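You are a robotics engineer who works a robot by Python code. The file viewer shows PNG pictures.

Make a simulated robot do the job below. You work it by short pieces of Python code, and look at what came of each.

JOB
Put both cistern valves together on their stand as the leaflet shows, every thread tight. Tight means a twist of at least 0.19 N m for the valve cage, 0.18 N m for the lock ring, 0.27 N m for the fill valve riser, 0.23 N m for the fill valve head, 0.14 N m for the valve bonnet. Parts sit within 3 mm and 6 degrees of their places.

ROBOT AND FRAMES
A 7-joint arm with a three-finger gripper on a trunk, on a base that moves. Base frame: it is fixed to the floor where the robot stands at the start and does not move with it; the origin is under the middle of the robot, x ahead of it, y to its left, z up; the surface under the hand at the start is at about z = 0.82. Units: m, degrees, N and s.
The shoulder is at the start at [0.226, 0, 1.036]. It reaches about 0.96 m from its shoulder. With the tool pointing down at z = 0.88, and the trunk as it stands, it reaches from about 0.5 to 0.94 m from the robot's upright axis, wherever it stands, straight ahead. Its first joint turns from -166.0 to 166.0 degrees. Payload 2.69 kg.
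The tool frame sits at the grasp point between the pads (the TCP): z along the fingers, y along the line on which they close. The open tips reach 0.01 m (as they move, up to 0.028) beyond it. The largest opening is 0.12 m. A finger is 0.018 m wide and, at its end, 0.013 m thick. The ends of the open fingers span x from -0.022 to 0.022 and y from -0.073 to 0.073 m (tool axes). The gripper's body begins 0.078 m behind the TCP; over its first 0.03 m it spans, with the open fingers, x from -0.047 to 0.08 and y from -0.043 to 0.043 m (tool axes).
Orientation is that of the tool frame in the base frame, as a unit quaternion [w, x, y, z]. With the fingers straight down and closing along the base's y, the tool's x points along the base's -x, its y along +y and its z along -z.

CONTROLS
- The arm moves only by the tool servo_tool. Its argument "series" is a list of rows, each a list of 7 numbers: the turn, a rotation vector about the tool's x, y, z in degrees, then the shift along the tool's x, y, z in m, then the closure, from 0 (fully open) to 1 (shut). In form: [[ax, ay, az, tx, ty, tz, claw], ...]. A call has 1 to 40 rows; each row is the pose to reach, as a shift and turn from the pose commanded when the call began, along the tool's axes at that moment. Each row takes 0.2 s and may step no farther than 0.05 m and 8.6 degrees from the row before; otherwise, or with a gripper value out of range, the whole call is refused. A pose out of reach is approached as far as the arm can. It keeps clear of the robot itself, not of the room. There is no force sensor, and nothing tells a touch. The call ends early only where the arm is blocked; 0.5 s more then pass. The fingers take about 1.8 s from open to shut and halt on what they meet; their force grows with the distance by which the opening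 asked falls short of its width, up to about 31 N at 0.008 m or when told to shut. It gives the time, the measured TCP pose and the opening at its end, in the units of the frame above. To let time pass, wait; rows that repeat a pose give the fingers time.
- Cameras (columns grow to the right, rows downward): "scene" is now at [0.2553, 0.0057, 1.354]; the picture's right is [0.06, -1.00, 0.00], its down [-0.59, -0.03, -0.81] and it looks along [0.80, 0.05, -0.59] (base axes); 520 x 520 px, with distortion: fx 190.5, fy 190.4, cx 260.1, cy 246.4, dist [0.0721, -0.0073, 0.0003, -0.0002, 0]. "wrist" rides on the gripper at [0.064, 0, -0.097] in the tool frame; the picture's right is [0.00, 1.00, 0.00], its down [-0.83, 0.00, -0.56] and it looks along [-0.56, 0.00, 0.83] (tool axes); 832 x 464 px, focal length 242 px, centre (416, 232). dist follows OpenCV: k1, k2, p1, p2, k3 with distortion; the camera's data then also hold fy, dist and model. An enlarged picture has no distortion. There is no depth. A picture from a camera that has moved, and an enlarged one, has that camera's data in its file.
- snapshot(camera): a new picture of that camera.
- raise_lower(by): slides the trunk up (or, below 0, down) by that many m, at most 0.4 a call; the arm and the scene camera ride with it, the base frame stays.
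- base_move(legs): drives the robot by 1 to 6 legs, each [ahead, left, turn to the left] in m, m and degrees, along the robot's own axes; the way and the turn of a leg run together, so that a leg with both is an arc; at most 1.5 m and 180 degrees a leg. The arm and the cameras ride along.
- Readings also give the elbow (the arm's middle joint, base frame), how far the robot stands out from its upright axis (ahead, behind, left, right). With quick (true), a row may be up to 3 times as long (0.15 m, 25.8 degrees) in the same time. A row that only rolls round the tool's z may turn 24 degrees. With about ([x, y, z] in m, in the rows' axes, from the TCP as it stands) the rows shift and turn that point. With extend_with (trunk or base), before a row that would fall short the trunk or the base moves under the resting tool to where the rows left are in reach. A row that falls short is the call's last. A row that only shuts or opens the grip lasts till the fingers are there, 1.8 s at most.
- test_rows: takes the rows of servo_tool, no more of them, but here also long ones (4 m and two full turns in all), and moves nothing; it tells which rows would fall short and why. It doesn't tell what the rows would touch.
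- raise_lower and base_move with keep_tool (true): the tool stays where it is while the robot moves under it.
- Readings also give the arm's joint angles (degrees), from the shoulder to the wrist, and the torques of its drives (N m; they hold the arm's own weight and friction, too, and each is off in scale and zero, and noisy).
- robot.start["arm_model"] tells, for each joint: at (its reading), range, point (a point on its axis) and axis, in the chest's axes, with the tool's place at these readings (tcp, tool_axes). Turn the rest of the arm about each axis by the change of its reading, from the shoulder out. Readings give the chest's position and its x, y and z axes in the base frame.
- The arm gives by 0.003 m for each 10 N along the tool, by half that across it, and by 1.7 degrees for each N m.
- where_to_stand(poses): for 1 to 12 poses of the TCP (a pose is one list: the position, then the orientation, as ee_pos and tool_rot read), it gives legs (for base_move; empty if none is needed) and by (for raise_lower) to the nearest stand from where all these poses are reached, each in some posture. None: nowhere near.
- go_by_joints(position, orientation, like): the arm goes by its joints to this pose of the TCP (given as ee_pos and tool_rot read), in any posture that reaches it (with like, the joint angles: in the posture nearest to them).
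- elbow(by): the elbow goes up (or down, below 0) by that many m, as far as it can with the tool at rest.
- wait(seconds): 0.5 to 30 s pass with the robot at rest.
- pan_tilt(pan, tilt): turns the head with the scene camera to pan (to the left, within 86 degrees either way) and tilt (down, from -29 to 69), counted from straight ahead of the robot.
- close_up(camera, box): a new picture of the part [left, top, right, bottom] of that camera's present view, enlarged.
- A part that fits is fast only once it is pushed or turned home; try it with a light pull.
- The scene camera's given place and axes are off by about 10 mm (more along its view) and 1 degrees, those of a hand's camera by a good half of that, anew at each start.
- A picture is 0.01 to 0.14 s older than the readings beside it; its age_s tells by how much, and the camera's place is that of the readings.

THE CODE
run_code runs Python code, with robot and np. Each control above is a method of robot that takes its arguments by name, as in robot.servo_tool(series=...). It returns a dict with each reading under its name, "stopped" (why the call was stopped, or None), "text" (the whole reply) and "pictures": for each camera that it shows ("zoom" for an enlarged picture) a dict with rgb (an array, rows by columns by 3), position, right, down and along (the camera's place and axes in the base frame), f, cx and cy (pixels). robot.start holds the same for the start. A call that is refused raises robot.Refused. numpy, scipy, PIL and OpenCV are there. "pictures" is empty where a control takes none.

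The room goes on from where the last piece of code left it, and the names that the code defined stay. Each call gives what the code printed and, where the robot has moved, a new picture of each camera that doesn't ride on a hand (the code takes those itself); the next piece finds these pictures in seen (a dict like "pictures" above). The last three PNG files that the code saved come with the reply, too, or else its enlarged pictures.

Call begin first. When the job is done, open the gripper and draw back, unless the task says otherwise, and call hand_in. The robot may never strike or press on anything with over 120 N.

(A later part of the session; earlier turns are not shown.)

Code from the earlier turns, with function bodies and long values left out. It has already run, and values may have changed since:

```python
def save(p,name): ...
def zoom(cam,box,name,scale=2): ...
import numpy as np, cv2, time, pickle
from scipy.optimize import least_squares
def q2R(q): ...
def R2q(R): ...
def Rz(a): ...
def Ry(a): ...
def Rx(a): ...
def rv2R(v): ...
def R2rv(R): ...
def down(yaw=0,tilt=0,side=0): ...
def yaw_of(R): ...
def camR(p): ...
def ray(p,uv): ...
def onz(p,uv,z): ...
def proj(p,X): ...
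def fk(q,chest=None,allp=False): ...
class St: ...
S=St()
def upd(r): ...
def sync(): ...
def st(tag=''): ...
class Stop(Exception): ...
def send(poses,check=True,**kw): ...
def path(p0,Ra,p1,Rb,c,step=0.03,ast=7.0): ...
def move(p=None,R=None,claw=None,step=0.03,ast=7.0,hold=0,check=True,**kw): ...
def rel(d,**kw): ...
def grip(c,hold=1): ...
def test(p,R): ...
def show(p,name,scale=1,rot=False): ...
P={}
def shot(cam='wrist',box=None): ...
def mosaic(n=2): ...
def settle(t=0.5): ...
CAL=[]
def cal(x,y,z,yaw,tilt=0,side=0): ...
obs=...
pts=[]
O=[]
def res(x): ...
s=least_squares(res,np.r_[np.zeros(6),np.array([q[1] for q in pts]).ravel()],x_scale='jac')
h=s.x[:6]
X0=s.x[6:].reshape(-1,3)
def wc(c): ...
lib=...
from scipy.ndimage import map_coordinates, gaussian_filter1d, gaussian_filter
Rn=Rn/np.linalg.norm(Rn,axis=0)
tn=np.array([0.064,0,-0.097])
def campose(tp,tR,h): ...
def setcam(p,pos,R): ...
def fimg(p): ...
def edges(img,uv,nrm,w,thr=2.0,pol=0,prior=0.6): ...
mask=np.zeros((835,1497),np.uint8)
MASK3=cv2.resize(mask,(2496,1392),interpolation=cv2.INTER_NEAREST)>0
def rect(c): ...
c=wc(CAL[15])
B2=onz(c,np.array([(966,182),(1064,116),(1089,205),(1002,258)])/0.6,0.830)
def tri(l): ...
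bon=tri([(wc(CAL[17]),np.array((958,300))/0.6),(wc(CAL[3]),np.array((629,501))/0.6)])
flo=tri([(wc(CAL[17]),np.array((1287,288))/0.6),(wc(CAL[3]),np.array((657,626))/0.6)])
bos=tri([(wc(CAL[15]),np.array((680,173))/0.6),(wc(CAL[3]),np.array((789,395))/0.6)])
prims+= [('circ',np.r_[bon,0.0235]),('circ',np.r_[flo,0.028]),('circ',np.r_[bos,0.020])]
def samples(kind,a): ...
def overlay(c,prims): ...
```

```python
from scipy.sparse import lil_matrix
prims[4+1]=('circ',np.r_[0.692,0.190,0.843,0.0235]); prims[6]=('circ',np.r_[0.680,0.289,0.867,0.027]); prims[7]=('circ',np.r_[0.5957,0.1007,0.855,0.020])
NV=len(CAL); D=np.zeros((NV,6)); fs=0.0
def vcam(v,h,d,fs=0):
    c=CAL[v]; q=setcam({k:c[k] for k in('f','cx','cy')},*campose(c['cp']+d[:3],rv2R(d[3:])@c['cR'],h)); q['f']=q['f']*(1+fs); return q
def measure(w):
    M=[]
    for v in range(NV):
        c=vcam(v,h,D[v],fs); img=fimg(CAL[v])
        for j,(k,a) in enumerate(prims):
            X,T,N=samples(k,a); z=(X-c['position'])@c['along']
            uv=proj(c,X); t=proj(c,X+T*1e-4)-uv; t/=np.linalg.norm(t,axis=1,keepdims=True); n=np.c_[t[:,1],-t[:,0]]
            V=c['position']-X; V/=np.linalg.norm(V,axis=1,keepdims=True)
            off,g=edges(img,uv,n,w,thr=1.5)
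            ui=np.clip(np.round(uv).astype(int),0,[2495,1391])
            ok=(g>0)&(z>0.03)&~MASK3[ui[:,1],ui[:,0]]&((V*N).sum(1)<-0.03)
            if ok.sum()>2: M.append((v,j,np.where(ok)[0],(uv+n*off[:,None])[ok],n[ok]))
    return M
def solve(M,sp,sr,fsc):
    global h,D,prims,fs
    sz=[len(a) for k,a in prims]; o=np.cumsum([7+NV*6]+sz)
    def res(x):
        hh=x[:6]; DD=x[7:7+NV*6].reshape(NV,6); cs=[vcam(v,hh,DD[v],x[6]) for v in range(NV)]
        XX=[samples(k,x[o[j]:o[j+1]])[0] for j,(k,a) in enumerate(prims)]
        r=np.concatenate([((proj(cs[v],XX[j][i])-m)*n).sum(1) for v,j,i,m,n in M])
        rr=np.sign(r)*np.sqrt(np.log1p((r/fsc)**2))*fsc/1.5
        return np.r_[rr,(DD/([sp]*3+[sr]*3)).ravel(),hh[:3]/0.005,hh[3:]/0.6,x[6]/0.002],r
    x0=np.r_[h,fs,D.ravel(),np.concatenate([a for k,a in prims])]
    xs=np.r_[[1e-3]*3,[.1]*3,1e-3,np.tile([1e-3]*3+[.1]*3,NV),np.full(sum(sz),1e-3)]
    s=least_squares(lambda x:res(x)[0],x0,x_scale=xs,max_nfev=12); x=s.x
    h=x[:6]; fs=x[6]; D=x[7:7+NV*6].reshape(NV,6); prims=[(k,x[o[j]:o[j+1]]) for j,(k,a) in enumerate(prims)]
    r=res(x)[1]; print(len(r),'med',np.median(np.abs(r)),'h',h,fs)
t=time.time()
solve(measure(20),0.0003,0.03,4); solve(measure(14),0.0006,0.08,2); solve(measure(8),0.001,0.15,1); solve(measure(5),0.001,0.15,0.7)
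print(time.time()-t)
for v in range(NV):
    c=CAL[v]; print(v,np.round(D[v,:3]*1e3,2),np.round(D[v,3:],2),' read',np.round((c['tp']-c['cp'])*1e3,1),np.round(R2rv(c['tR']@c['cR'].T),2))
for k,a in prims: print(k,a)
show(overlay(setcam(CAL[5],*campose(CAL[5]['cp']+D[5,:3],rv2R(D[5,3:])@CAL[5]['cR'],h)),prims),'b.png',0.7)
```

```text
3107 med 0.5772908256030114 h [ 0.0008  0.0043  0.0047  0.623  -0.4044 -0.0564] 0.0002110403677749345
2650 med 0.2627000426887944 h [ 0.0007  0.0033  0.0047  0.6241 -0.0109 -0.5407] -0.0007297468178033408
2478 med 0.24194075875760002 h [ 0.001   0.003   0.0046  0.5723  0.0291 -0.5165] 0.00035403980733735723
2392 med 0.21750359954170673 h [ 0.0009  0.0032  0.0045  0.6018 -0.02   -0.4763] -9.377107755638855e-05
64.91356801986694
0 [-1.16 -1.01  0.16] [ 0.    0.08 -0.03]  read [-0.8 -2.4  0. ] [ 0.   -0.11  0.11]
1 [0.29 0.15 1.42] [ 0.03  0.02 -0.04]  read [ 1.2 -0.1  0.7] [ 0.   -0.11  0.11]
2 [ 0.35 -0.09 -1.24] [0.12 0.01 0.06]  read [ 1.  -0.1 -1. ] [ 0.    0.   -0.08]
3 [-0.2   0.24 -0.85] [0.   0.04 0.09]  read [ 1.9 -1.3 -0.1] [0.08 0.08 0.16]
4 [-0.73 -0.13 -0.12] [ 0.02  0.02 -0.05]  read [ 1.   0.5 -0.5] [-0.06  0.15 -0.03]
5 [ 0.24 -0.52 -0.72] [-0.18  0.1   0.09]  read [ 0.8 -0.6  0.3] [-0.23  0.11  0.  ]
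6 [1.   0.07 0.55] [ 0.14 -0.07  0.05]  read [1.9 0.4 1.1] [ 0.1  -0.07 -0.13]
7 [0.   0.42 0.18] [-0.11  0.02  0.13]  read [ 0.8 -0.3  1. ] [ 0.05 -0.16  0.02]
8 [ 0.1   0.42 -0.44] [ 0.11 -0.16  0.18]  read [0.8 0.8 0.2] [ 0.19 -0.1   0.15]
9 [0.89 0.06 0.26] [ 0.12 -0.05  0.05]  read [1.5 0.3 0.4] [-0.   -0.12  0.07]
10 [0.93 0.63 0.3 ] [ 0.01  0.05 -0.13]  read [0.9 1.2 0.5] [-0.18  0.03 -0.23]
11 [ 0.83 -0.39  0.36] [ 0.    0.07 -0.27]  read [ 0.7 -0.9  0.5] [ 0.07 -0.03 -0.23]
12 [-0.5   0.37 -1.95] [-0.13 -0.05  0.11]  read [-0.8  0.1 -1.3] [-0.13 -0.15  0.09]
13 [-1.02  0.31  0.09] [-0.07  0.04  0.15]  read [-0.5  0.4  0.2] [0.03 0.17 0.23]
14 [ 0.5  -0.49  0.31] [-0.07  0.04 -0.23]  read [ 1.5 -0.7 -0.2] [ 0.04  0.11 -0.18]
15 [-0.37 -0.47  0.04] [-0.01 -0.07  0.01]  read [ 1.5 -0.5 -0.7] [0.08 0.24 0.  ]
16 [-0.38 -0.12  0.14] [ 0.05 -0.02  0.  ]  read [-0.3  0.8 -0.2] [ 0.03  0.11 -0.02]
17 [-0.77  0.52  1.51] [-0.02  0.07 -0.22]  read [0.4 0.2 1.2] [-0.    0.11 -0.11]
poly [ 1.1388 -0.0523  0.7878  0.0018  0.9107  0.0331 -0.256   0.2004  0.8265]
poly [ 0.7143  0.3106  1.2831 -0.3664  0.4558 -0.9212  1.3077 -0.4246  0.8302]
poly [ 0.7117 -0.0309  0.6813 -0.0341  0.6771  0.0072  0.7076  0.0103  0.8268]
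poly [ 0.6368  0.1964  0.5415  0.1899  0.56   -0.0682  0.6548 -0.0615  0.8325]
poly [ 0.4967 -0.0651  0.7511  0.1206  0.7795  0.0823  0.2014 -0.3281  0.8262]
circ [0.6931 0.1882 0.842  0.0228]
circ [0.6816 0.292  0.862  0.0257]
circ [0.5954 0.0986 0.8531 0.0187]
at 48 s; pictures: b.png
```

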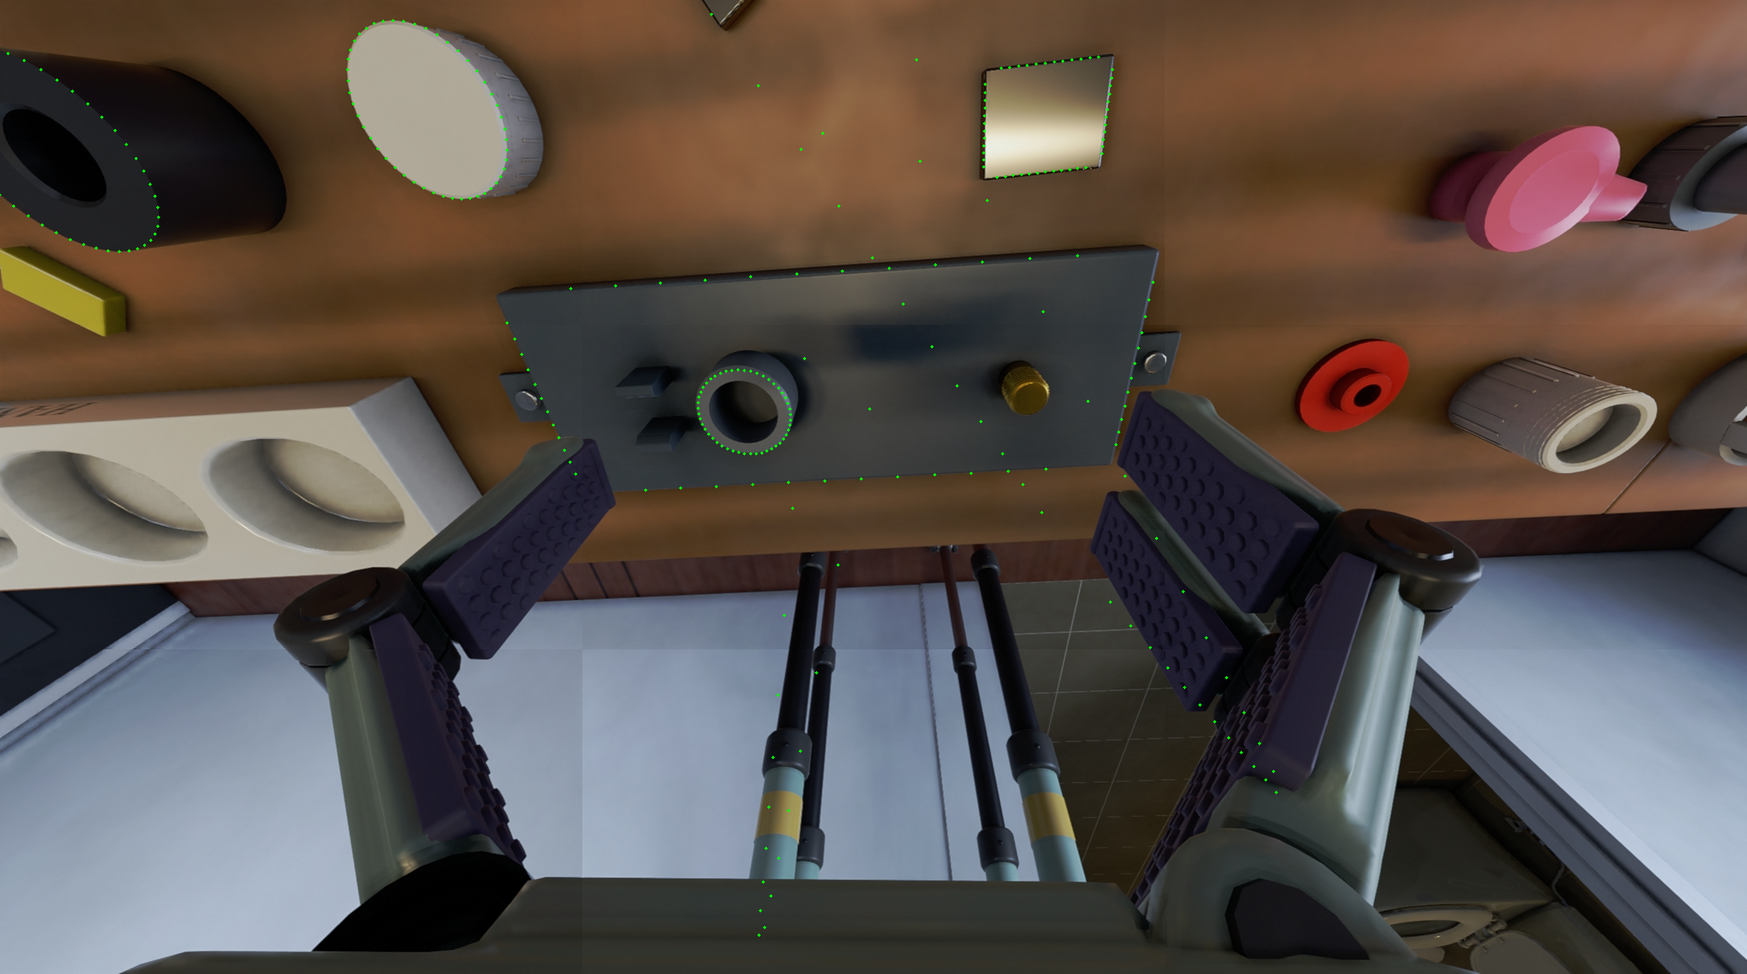

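```python
def rect2(c,z):
    c=np.array(c)[:,:2]; m=c.mean(0); e1=(c[1]-c[0]+c[2]-c[3])/2; e2=(c[3]-c[0]+c[2]-c[1])/2
    a=np.arctan2(e1[1],e1[0]); return np.r_[m,z,np.linalg.norm(e1),np.linalg.norm(e2),a*0.03]
def samples(kind,a):
    if kind=='rect':
        u=np.array([np.cos(a[5]/0.03),np.sin(a[5]/0.03),0]); w=np.array([-u[1],u[0],0])
        C=np.array([a[:3]+u*a[3]/2*i+w*a[4]/2*j for i,j in((-1,-1),(1,-1),(1,1),(-1,1))]); t=np.linspace(0.12,0.88,12)[:,None]
        X=np.concatenate([C[i]+(C[(i+1)%4]-C[i])*t for i in range(4)]); T=np.repeat([u,w,-u,-w],12,0); N=np.repeat([-w,u,w,-u],12,0)
    else:
        th=np.linspace(0,2*np.pi,48,endpoint=False); N=np.c_[np.cos(th),np.sin(th),0*th]; X=a[:3]+a[3]*N; T=np.c_[-N[:,1],N[:,0],0*th]
    return X,T,N
def c17(l,z): return onz(vcam(17,h,D[17]),np.array(l)/0.6,z)
old=prims
prims=[('rect',rect2(c17(obs[17]['Y'],0.8265),0.8265)),('rect',rect2(c17(obs[17]['O'],0.8265),0.8265)),('rect',rect2(old[2][1][:8].reshape(4,2),0.8268)),('rect',rect2(old[3][1][:8].reshape(4,2),0.8325)),
 ('rect',rect2(onz(vcam(15,h,D[15]),np.array([(966,182),(1064,116),(1089,205),(1002,258)])/0.6,0.8265),0.8265))]+old[5:]
RD=np.array([np.r_[(c['tp']-c['cp']+c['position']-c['cR']@tn-c['cp'])/2,(R2rv(c['tR']@c['cR'].T)+R2rv(camR(c)@Rn.T@c['cR'].T))/2] for c in CAL])
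print(RD.mean(0),RD.std(0))
def solve(M,sp,sr,fsc):
    global h,D,prims,fs
    sz=[len(a) for k,a in prims]; o=np.cumsum([7+NV*6]+sz); a0=np.concatenate([a for k,a in prims])
    def res(x):
        hh=x[:6]; DD=x[7:7+NV*6].reshape(NV,6); cs=[vcam(v,hh,DD[v],x[6]) for v in range(NV)]
        XX=[samples(k,x[o[j]:o[j+1]])[0] for j,(k,a) in enumerate(prims)]
        r=np.concatenate([((proj(cs[v],XX[j][i])-m)*n).sum(1) for v,j,i,m,n in M])
        rr=np.sign(r)*np.sqrt(np.log1p((r/fsc)**2))*fsc/1.0
        return np.r_[rr,((DD-RD*0.7)/([sp]*3+[sr]*3)).ravel(),hh[:3]/0.005,hh[3:]/0.6,x[6]/0.0005,(x[o[0]:]-a0)/0.003],r
    x0=np.r_[h,fs,D.ravel(),a0]
    xs=np.r_[[1e-3]*3,[.1]*3,1e-3,np.tile([1e-3]*3+[.1]*3,NV),np.full(sum(sz),1e-3)]
    s=least_squares(lambda x:res(x)[0],x0,x_scale=xs,max_nfev=12); x=s.x
    h=x[:6]; fs=x[6]; D=x[7:7+NV*6].reshape(NV,6); prims=[(k,x[o[j]:o[j+1]]) for j,(k,a) in enumerate(prims)]
    r=res(x)[1]; print(len(r),'med',np.median(np.abs(r)),'h',h,fs); print('sd h',np.sqrt(np.diag(np.linalg.inv(s.jac.T@s.jac)))[:6]*[1e3,1e3,1e3,1,1,1])
solve(measure(8),0.0005,0.08,1); solve(measure(5),0.0005,0.08,0.7)
for v in range(NV):
    c=CAL[v]; print(v,np.round(D[v,:3]*1e3,2),np.round(D[v,3:],2),' read',np.round(RD[v,:3]*1e3,1),np.round(RD[v,3:],2))
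print('true-cmd',D.std(0)*[1e3,1e3,1e3,1,1,1],'true-read',(D-RD).std(0)*[1e3,1e3,1e3,1,1,1],'mix',(D-0.6*RD).std(0)*[1e3,1e3,1e3,1,1,1])
for k,a in prims: print(k,a)
```

```text
[ 0.0003 -0.0006 -0.0001 -0.0271  0.0575  0.1153] [0.0008 0.0009 0.0009 0.1049 0.1186 0.1297]
3098 med 0.1592631696573949 h [ 0.0007  0.0034  0.0037  0.5652 -0.0257 -0.4716] -0.0001657003912173213
sd h [0.2267 0.1828 0.7163 0.0259 0.0607 0.0832]
3094 med 0.13536255449209358 h [ 0.0006  0.0034  0.0035  0.5779 -0.0338 -0.4519] -0.00014118123351022793
sd h [0.2285 0.1835 0.7171 0.0263 0.061  0.0837]
0 [-1.28 -1.74  0.07] [0.03 0.1  0.07]  read [-1.2 -2.8 -0. ] [0.02 0.07 0.21]
1 [ 0.41 -0.45  1.29] [0.03 0.11 0.08]  read [ 0.5 -0.4  1.1] [-0.02  0.07  0.24]
2 [ 0.49 -0.63 -1.23] [0.04 0.02 0.13]  read [ 0.5 -0.1 -1.3] [-0.11  0.05  0.11]
3 [ 0.3  -0.33 -0.78] [-0.08  0.05  0.18]  read [ 1.5 -1.3 -0.1] [-0.09  0.06  0.22]
4 [ 0.08 -0.31 -0.1 ] [-0.07  0.06  0.04]  read [ 0.6  0.1 -0.4] [-0.12  0.1   0.1 ]
5 [ 0.58 -0.56 -0.8 ] [-0.2   0.05  0.1 ]  read [ 0.8 -0.7 -0.4] [-0.19  0.03  0.14]
6 [1.09 0.09 0.52] [ 0.12 -0.16  0.08]  read [1.1 0.2 1. ] [ 0.11 -0.21  0.03]
7 [ 0.26 -0.36  0.3 ] [-0.16 -0.04  0.19]  read [ 0.2 -0.9  0.7] [-0.09 -0.06  0.21]
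8 [ 0.62  0.02 -0.36] [ 0.03 -0.2   0.27]  read [ 0.5  0.4 -0.2] [ 0.02 -0.15  0.31]
9 [ 1.2  -0.51  0.35] [ 0.02 -0.05  0.12]  read [ 1.1 -0.7  0.2] [-0.06 -0.02  0.1 ]
10 [0.87 0.63 0.31] [-0.07  0.08 -0.05]  read [0.4 1.  0.5] [-0.16  0.07 -0.07]
11 [ 0.9  -1.22  0.32] [ 0.03  0.15 -0.16]  read [ 0.3 -1.6  0.6] [ 0.08  0.14 -0.12]
12 [-0.45  0.01 -2.08] [-0.2  -0.08  0.19]  read [-1.1 -0.4 -2.1] [-0.18 -0.04  0.19]
13 [-0.91 -0.33 -0.03] [-0.03  0.16  0.29]  read [-0.9 -0.8 -0.3] [0.04 0.21 0.35]
14 [ 0.62 -0.87  0.28] [-0.    0.18 -0.12]  read [ 1.1 -1.1  0.5] [ 0.11  0.21 -0.07]
15 [ 0.11 -0.79 -0.07] [0.1  0.07 0.06]  read [ 0.7 -1.4 -1.1] [0.15 0.14 0.11]
16 [-0.41 -0.42  0.01] [0.07 0.03 0.09]  read [-0.6 -0.6 -0.8] [0.08 0.12 0.09]
17 [-0.63  0.23  1.3 ] [-0.04  0.2  -0.13]  read [0.1 0.4 1.4] [-0.06  0.25 -0.06]
true-cmd [0.6771 0.5254 0.7936 0.091  0.1079 0.1245] true-read [0.464  0.4395 0.4177 0.0616 0.0394 0.0518] mix [0.4152 0.224  0.4118 0.0543 0.047  0.0614]
rect [0.771  0.0217 0.8277 0.0417 0.0421 0.048 ]
rect [0.8612 0.0456 0.8277 0.0339 0.042  0.0793]
rect [ 0.6947 -0.0122  0.8272  0.0311  0.0416 -0.0912]
rect [ 0.5985  0.0638  0.8331  0.0954  0.259  -0.0921]
rect [0.7474 0.0916 0.8272 0.0404 0.0416 0.0192]
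circ [0.6933 0.1882 0.8425 0.0229]
circ [0.6817 0.2923 0.8624 0.0258]
circ [0.5955 0.0983 0.8537 0.0187]
at 48 s; pictures: none, as the robot has not moved
```

```python
HE=h.copy(); PR=[(k,a.copy()) for k,a in prims]
pickle.dump((HE,PR),open('he.pkl','wb'))
for c in CAL: c.pop('fl',None)
move([0.62,0.2,1.05],down(0)); st()
upd(robot.pan_tilt(pan=-55,tilt=32))
p=shot('scene'); P['r0']=p; show(p,'a.png',2)
P['r1']=zoom('scene',[210,190,330,310],'b.png')
P['r2']=zoom('scene',[260,180,360,280],'c.png')
```

```text
t=50 p [0.6234 0.1995 1.0509] yaw -0.2 err mm [ 3.4 -0.5  0.9] deg [-0.   -0.   -0.23] gap 0.1199 q [  29.9  113.   -69.9  101.4  117.2 -103.6   79.1] stop None
at 52 s; pictures: scene, a.png, b.png, c.png
```

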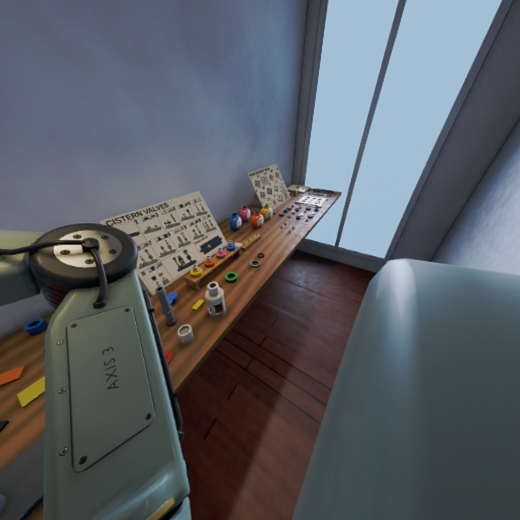

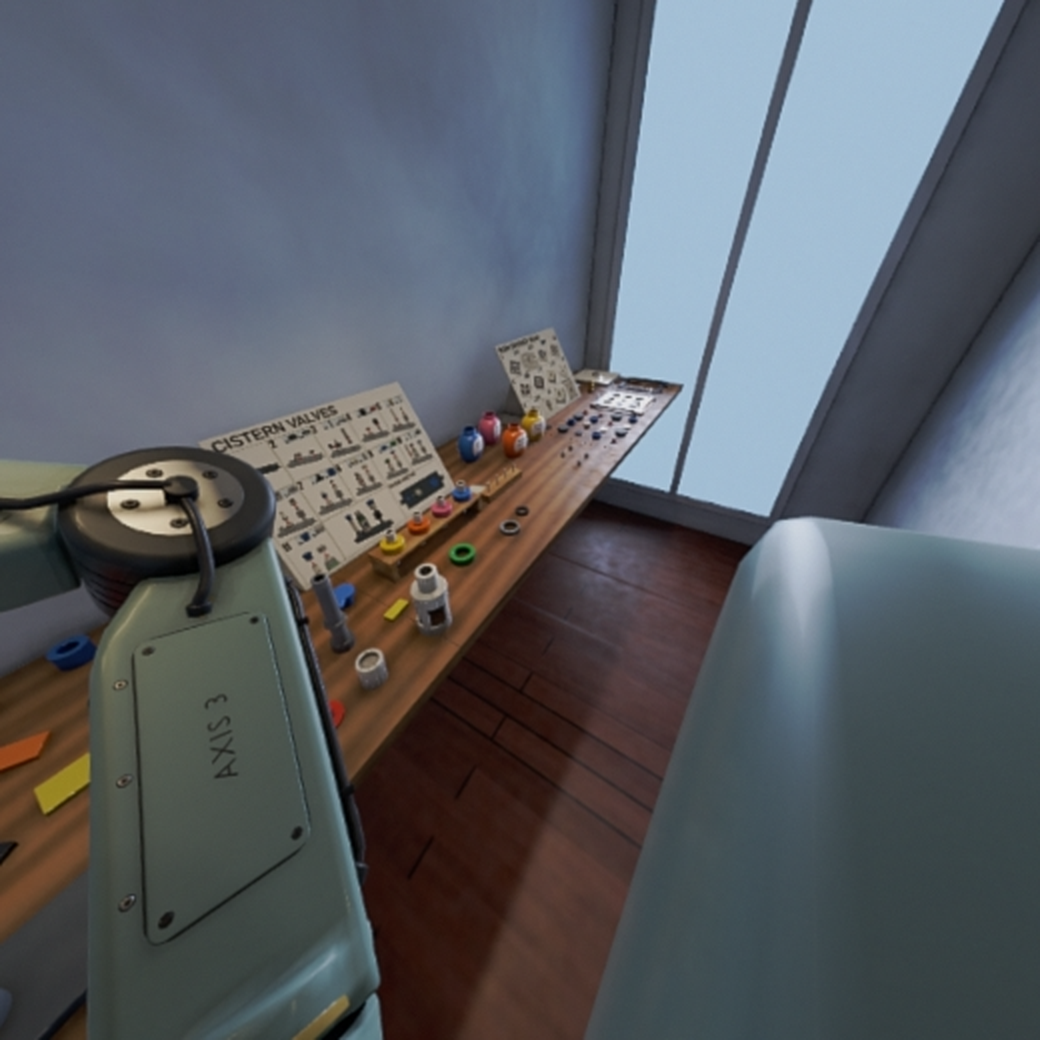

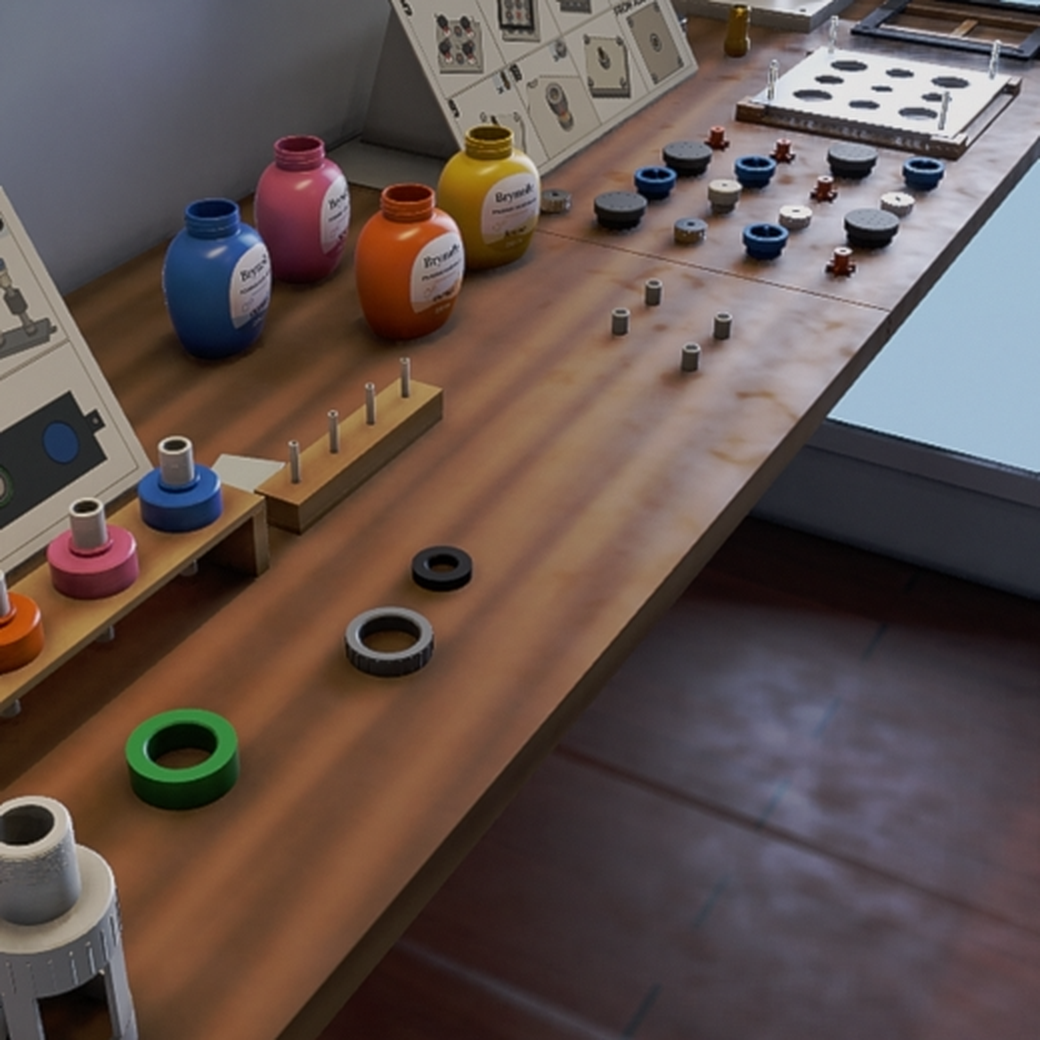

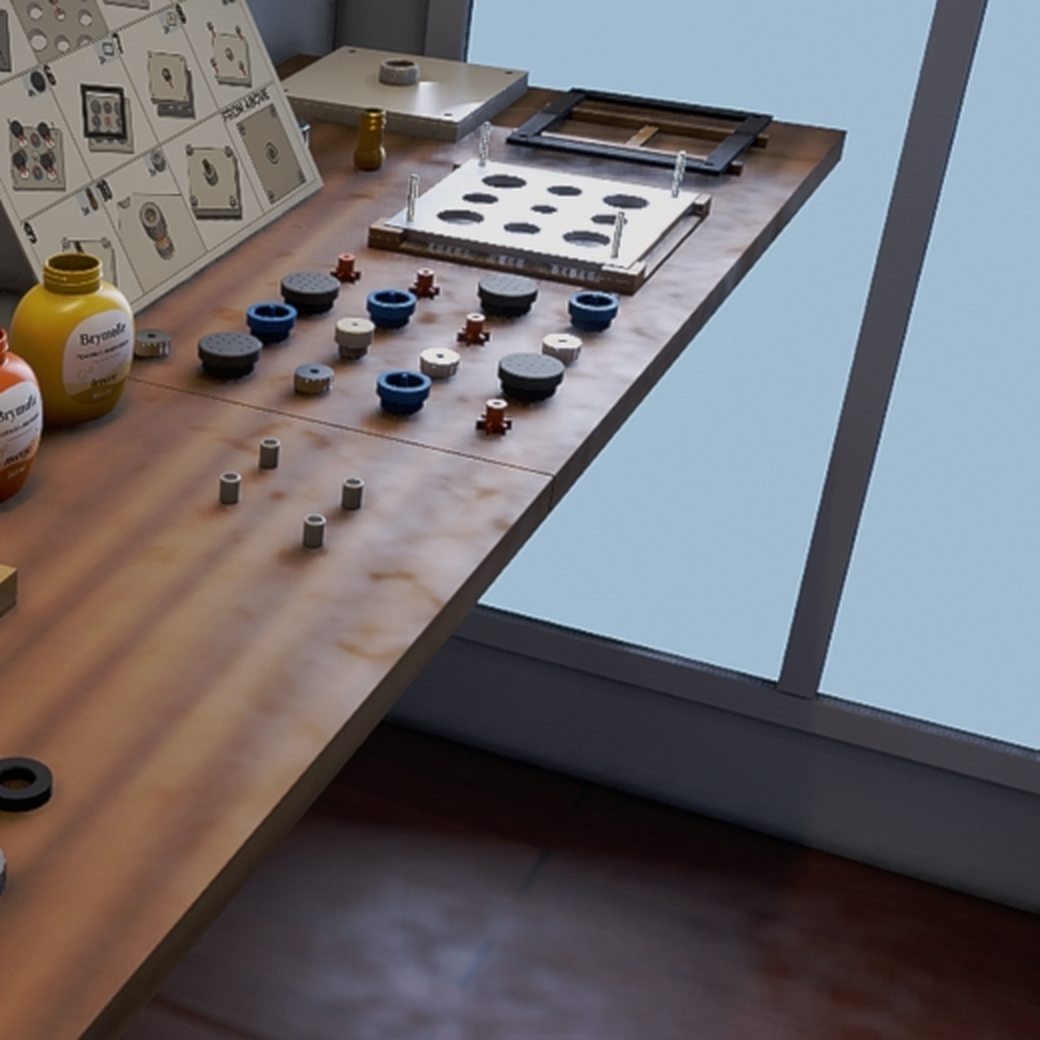

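```python
move([0.60,-0.05,1.07],down(0)); st(); print(S.r['elbow'])
upd(robot.pan_tilt(pan=55,tilt=32)); st()
p=shot('scene'); P['l0']=p; show(p,'a.png',2)
P['l1']=zoom('scene',[120,150,240,270],'b.png')
P['l2']=zoom('scene',[190,190,310,310],'c.png')
```

```text
t=54 p [ 0.597  -0.0503  1.0677] yaw -0.1 err mm [-3.  -0.3 -2.3] deg [ 0.11  0.11 -0.11] gap 0.1199 q [  68.6  108.5  -59.3  111.9  120.3 -109.4   53.9] stop None
[0.3775, -0.2992, 1.167]
 t=56 p [ 0.597  -0.0501  1.0678] yaw -0.2 err mm [-3.  -0.1 -2.2] deg [ 0.    0.11 -0.23] gap 0.1199 q [  68.6  108.6  -59.4  111.9  120.3 -109.4   53.9] stop None
at 56 s; pictures: scene, a.png, b.png, c.png
```

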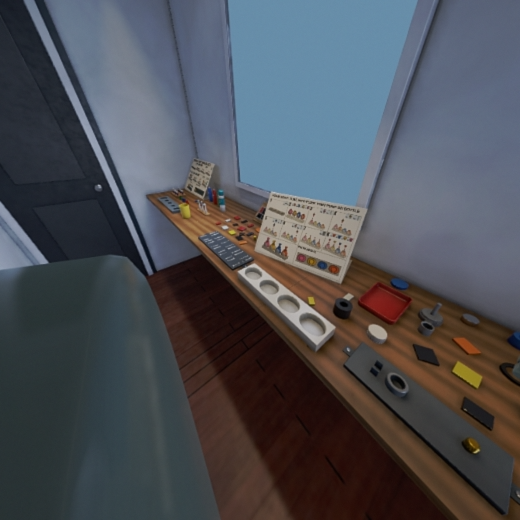

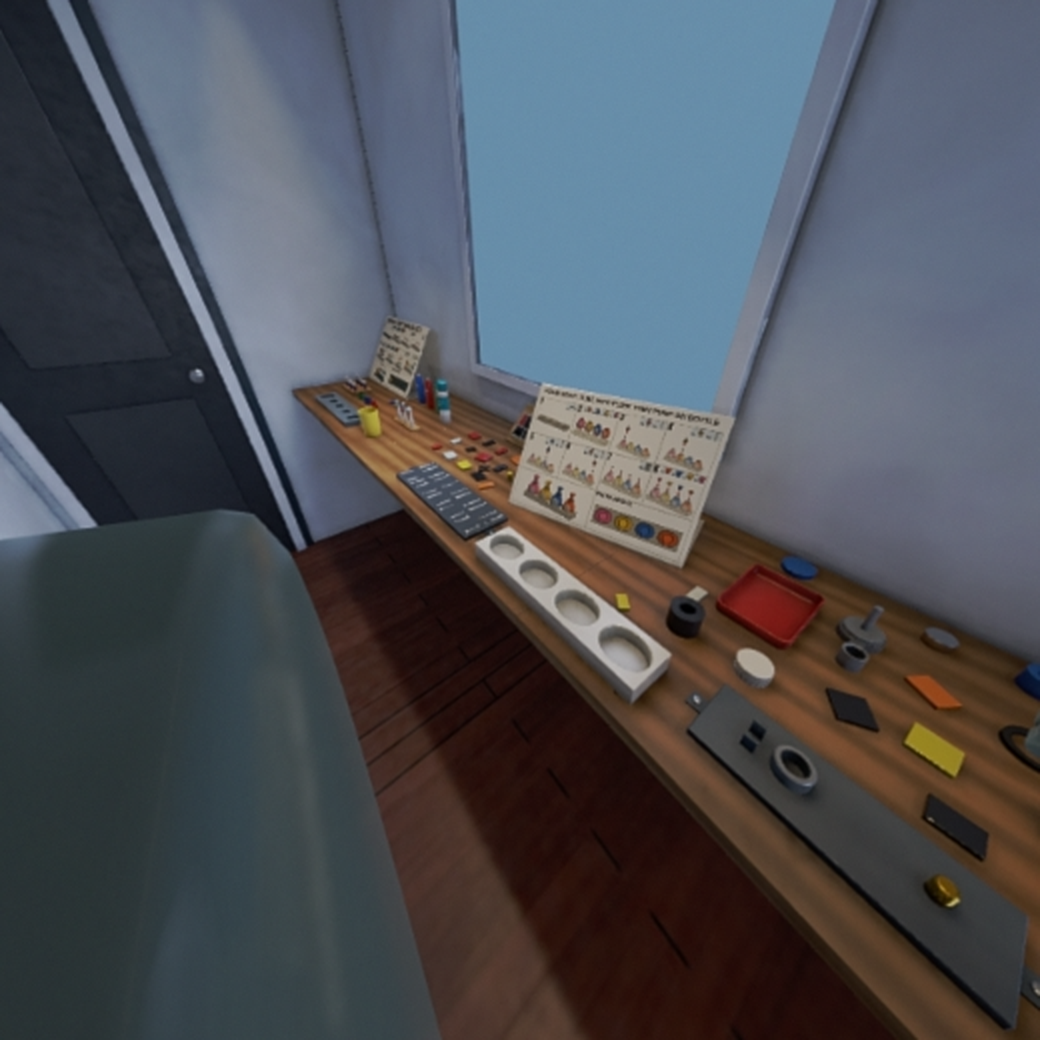

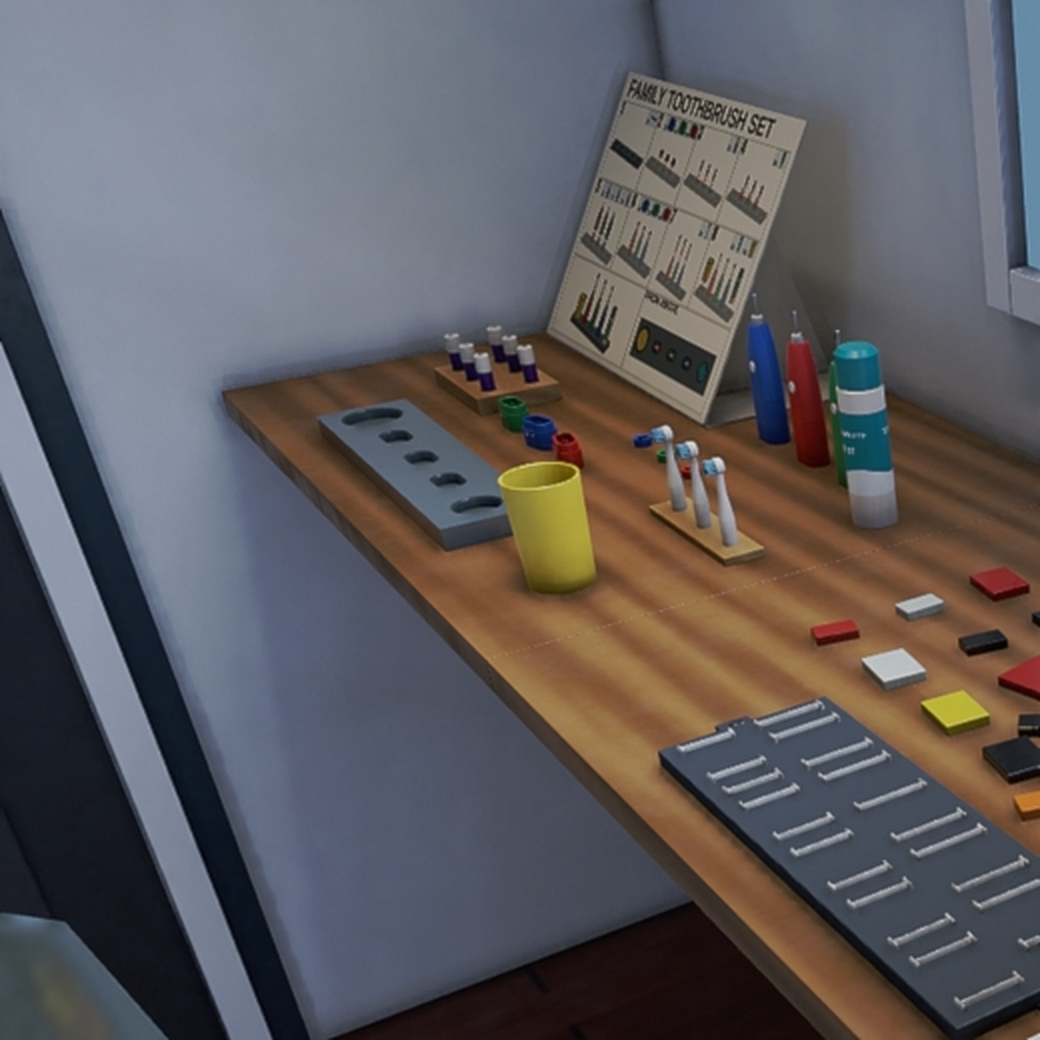

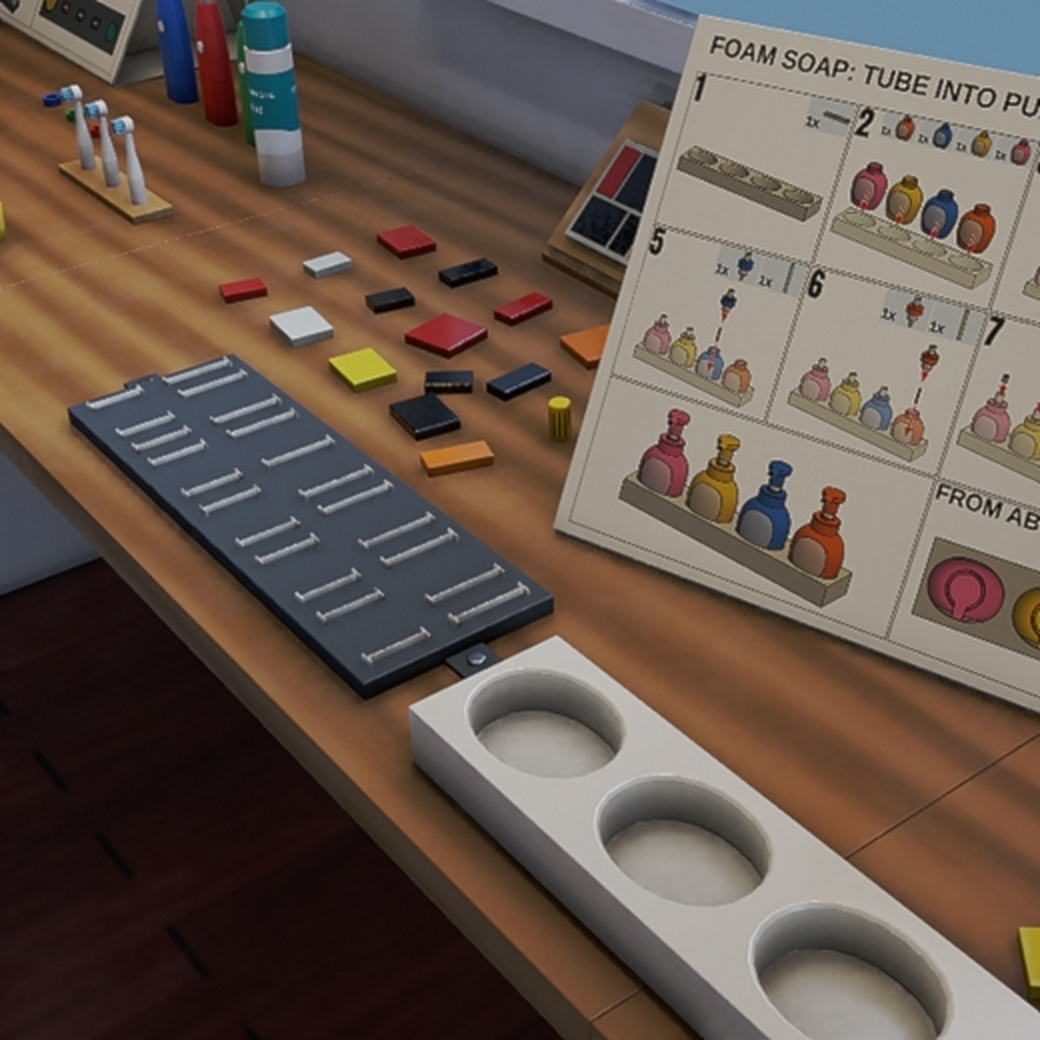

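```python
upd(robot.pan_tilt(pan=0,tilt=40))
move([0.62,0.05,1.0],down(90)); settle(); st()
G=[]
for c in (0,0.2,0.4,0.55,0.7,0.8,0.9,1.0):
    grip(c); settle(); w=shot('wrist',[116,132,716,464]); s=shot('scene',[205,205,275,275]); G.append((c,S.gap,w,s)); print(c,S.gap)
im=np.vstack([np.hstack([G[i][2]['rgb'],G[i+1][2]['rgb']]) for i in (0,2,4,6)]); show(im,'a.png')
im=np.vstack([np.hstack([G[i+j][3]['rgb'] for j in range(4)]) for i in (0,4)]); show(im,'b.png')
```

```text
t=62 p [0.6201 0.0515 0.9998] yaw 89.8 err mm [ 0.1  1.5 -0.2] deg [ 0.16  0.16 -0.16] gap 0.1199 q [  54.1  106.2  -68.7  115.2  114.3 -101.3  -23.2] stop None
0 0.1199
0.2 0.0958
0.4 0.072
0.55 0.0537
0.7 0.036
0.8 0.0238
0.9 0.012
1.0 0.0
at 72 s; pictures: scene, a.png
```

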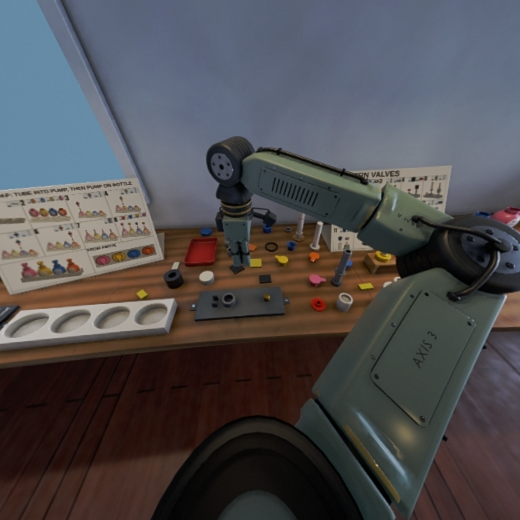

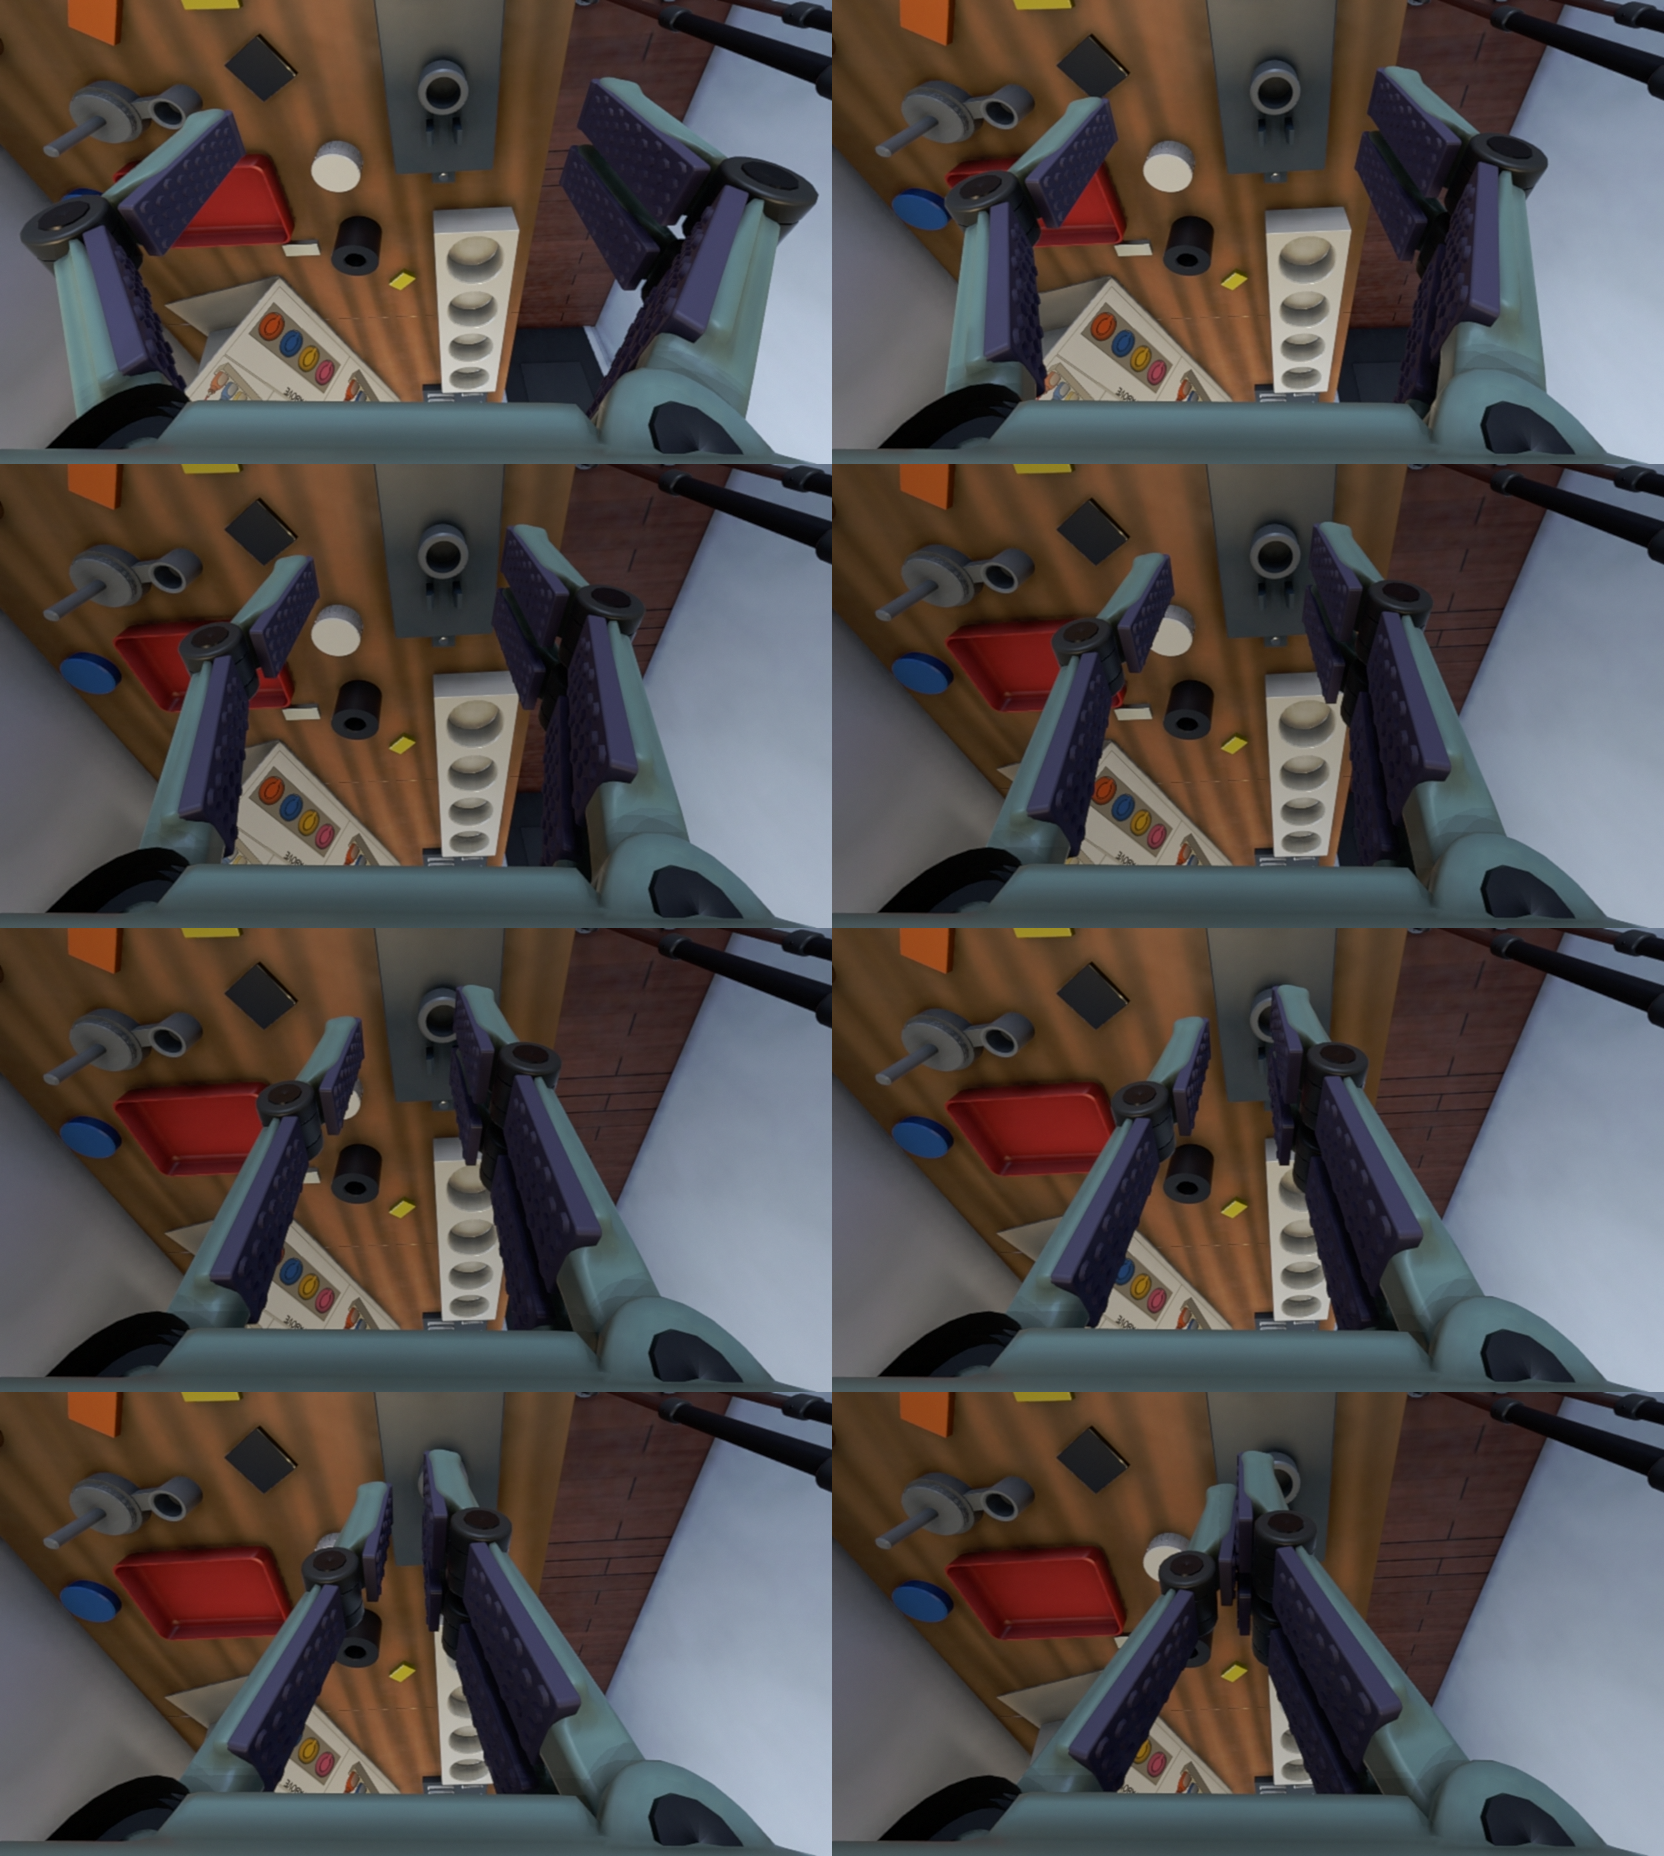

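```python
def toolcam(p): return setcam(p,*campose(np.zeros(3),np.eye(3),HE))
R_=[(591,80),(1375-832,69),(507,527-464),(1313-832,524-464),(458,987-928),(1273-832,986-928),(424,1452-1392),(1240-832,1454-1392)]
L_=[(232,112),(1108-832,98),(313,558-464),(1170-832,556-464),(361,1018-928),(1209-832,1018-928),(392,1485-1392),(1236-832,1487-1392)]
for (c,g,w,s),a,b in zip(G,R_,L_):
    t=toolcam(w); o=t['position']; out=[]
    for uv,x in((a,0.022),(b,0.009)):
        d=ray(t,uv)[0]; out.append(o+d*(x-o[0])/d[0])
    print(g,out)
im=np.vstack([np.hstack([G[i][3]['rgb'] for i in l]) for l in ((0,2),(5,7))]); show(im,'b.png',1.3)
p=shot('wrist',[346,150,486,290]); show(p,'a.png',1.5)
```

```text
0.1199 [array([0.022 , 0.0598, 0.0081]), array([ 0.009 , -0.06  ,  0.0086])]
0.0958 [array([0.022 , 0.0472, 0.0174]), array([ 0.009 , -0.0488,  0.0197])]
0.072 [array([0.022, 0.036, 0.023]), array([ 0.009 , -0.0359,  0.0234])]
0.0537 [array([0.022 , 0.0271, 0.0259]), array([ 0.009 , -0.0268,  0.0253])]
0.036 [array([0.022 , 0.0188, 0.0268]), array([ 0.009 , -0.0181,  0.0273])]
0.0238 [array([0.022 , 0.0126, 0.0277]), array([ 0.009 , -0.0119,  0.0274])]
0.012 [array([0.022 , 0.0062, 0.0254]), array([ 0.009 , -0.0058,  0.0248])]
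0.0 [array([0.022 , 0.0004, 0.0232]), array([ 0.009 , -0.0012,  0.0231])]
at 72 s; pictures: b.png, a.png
```

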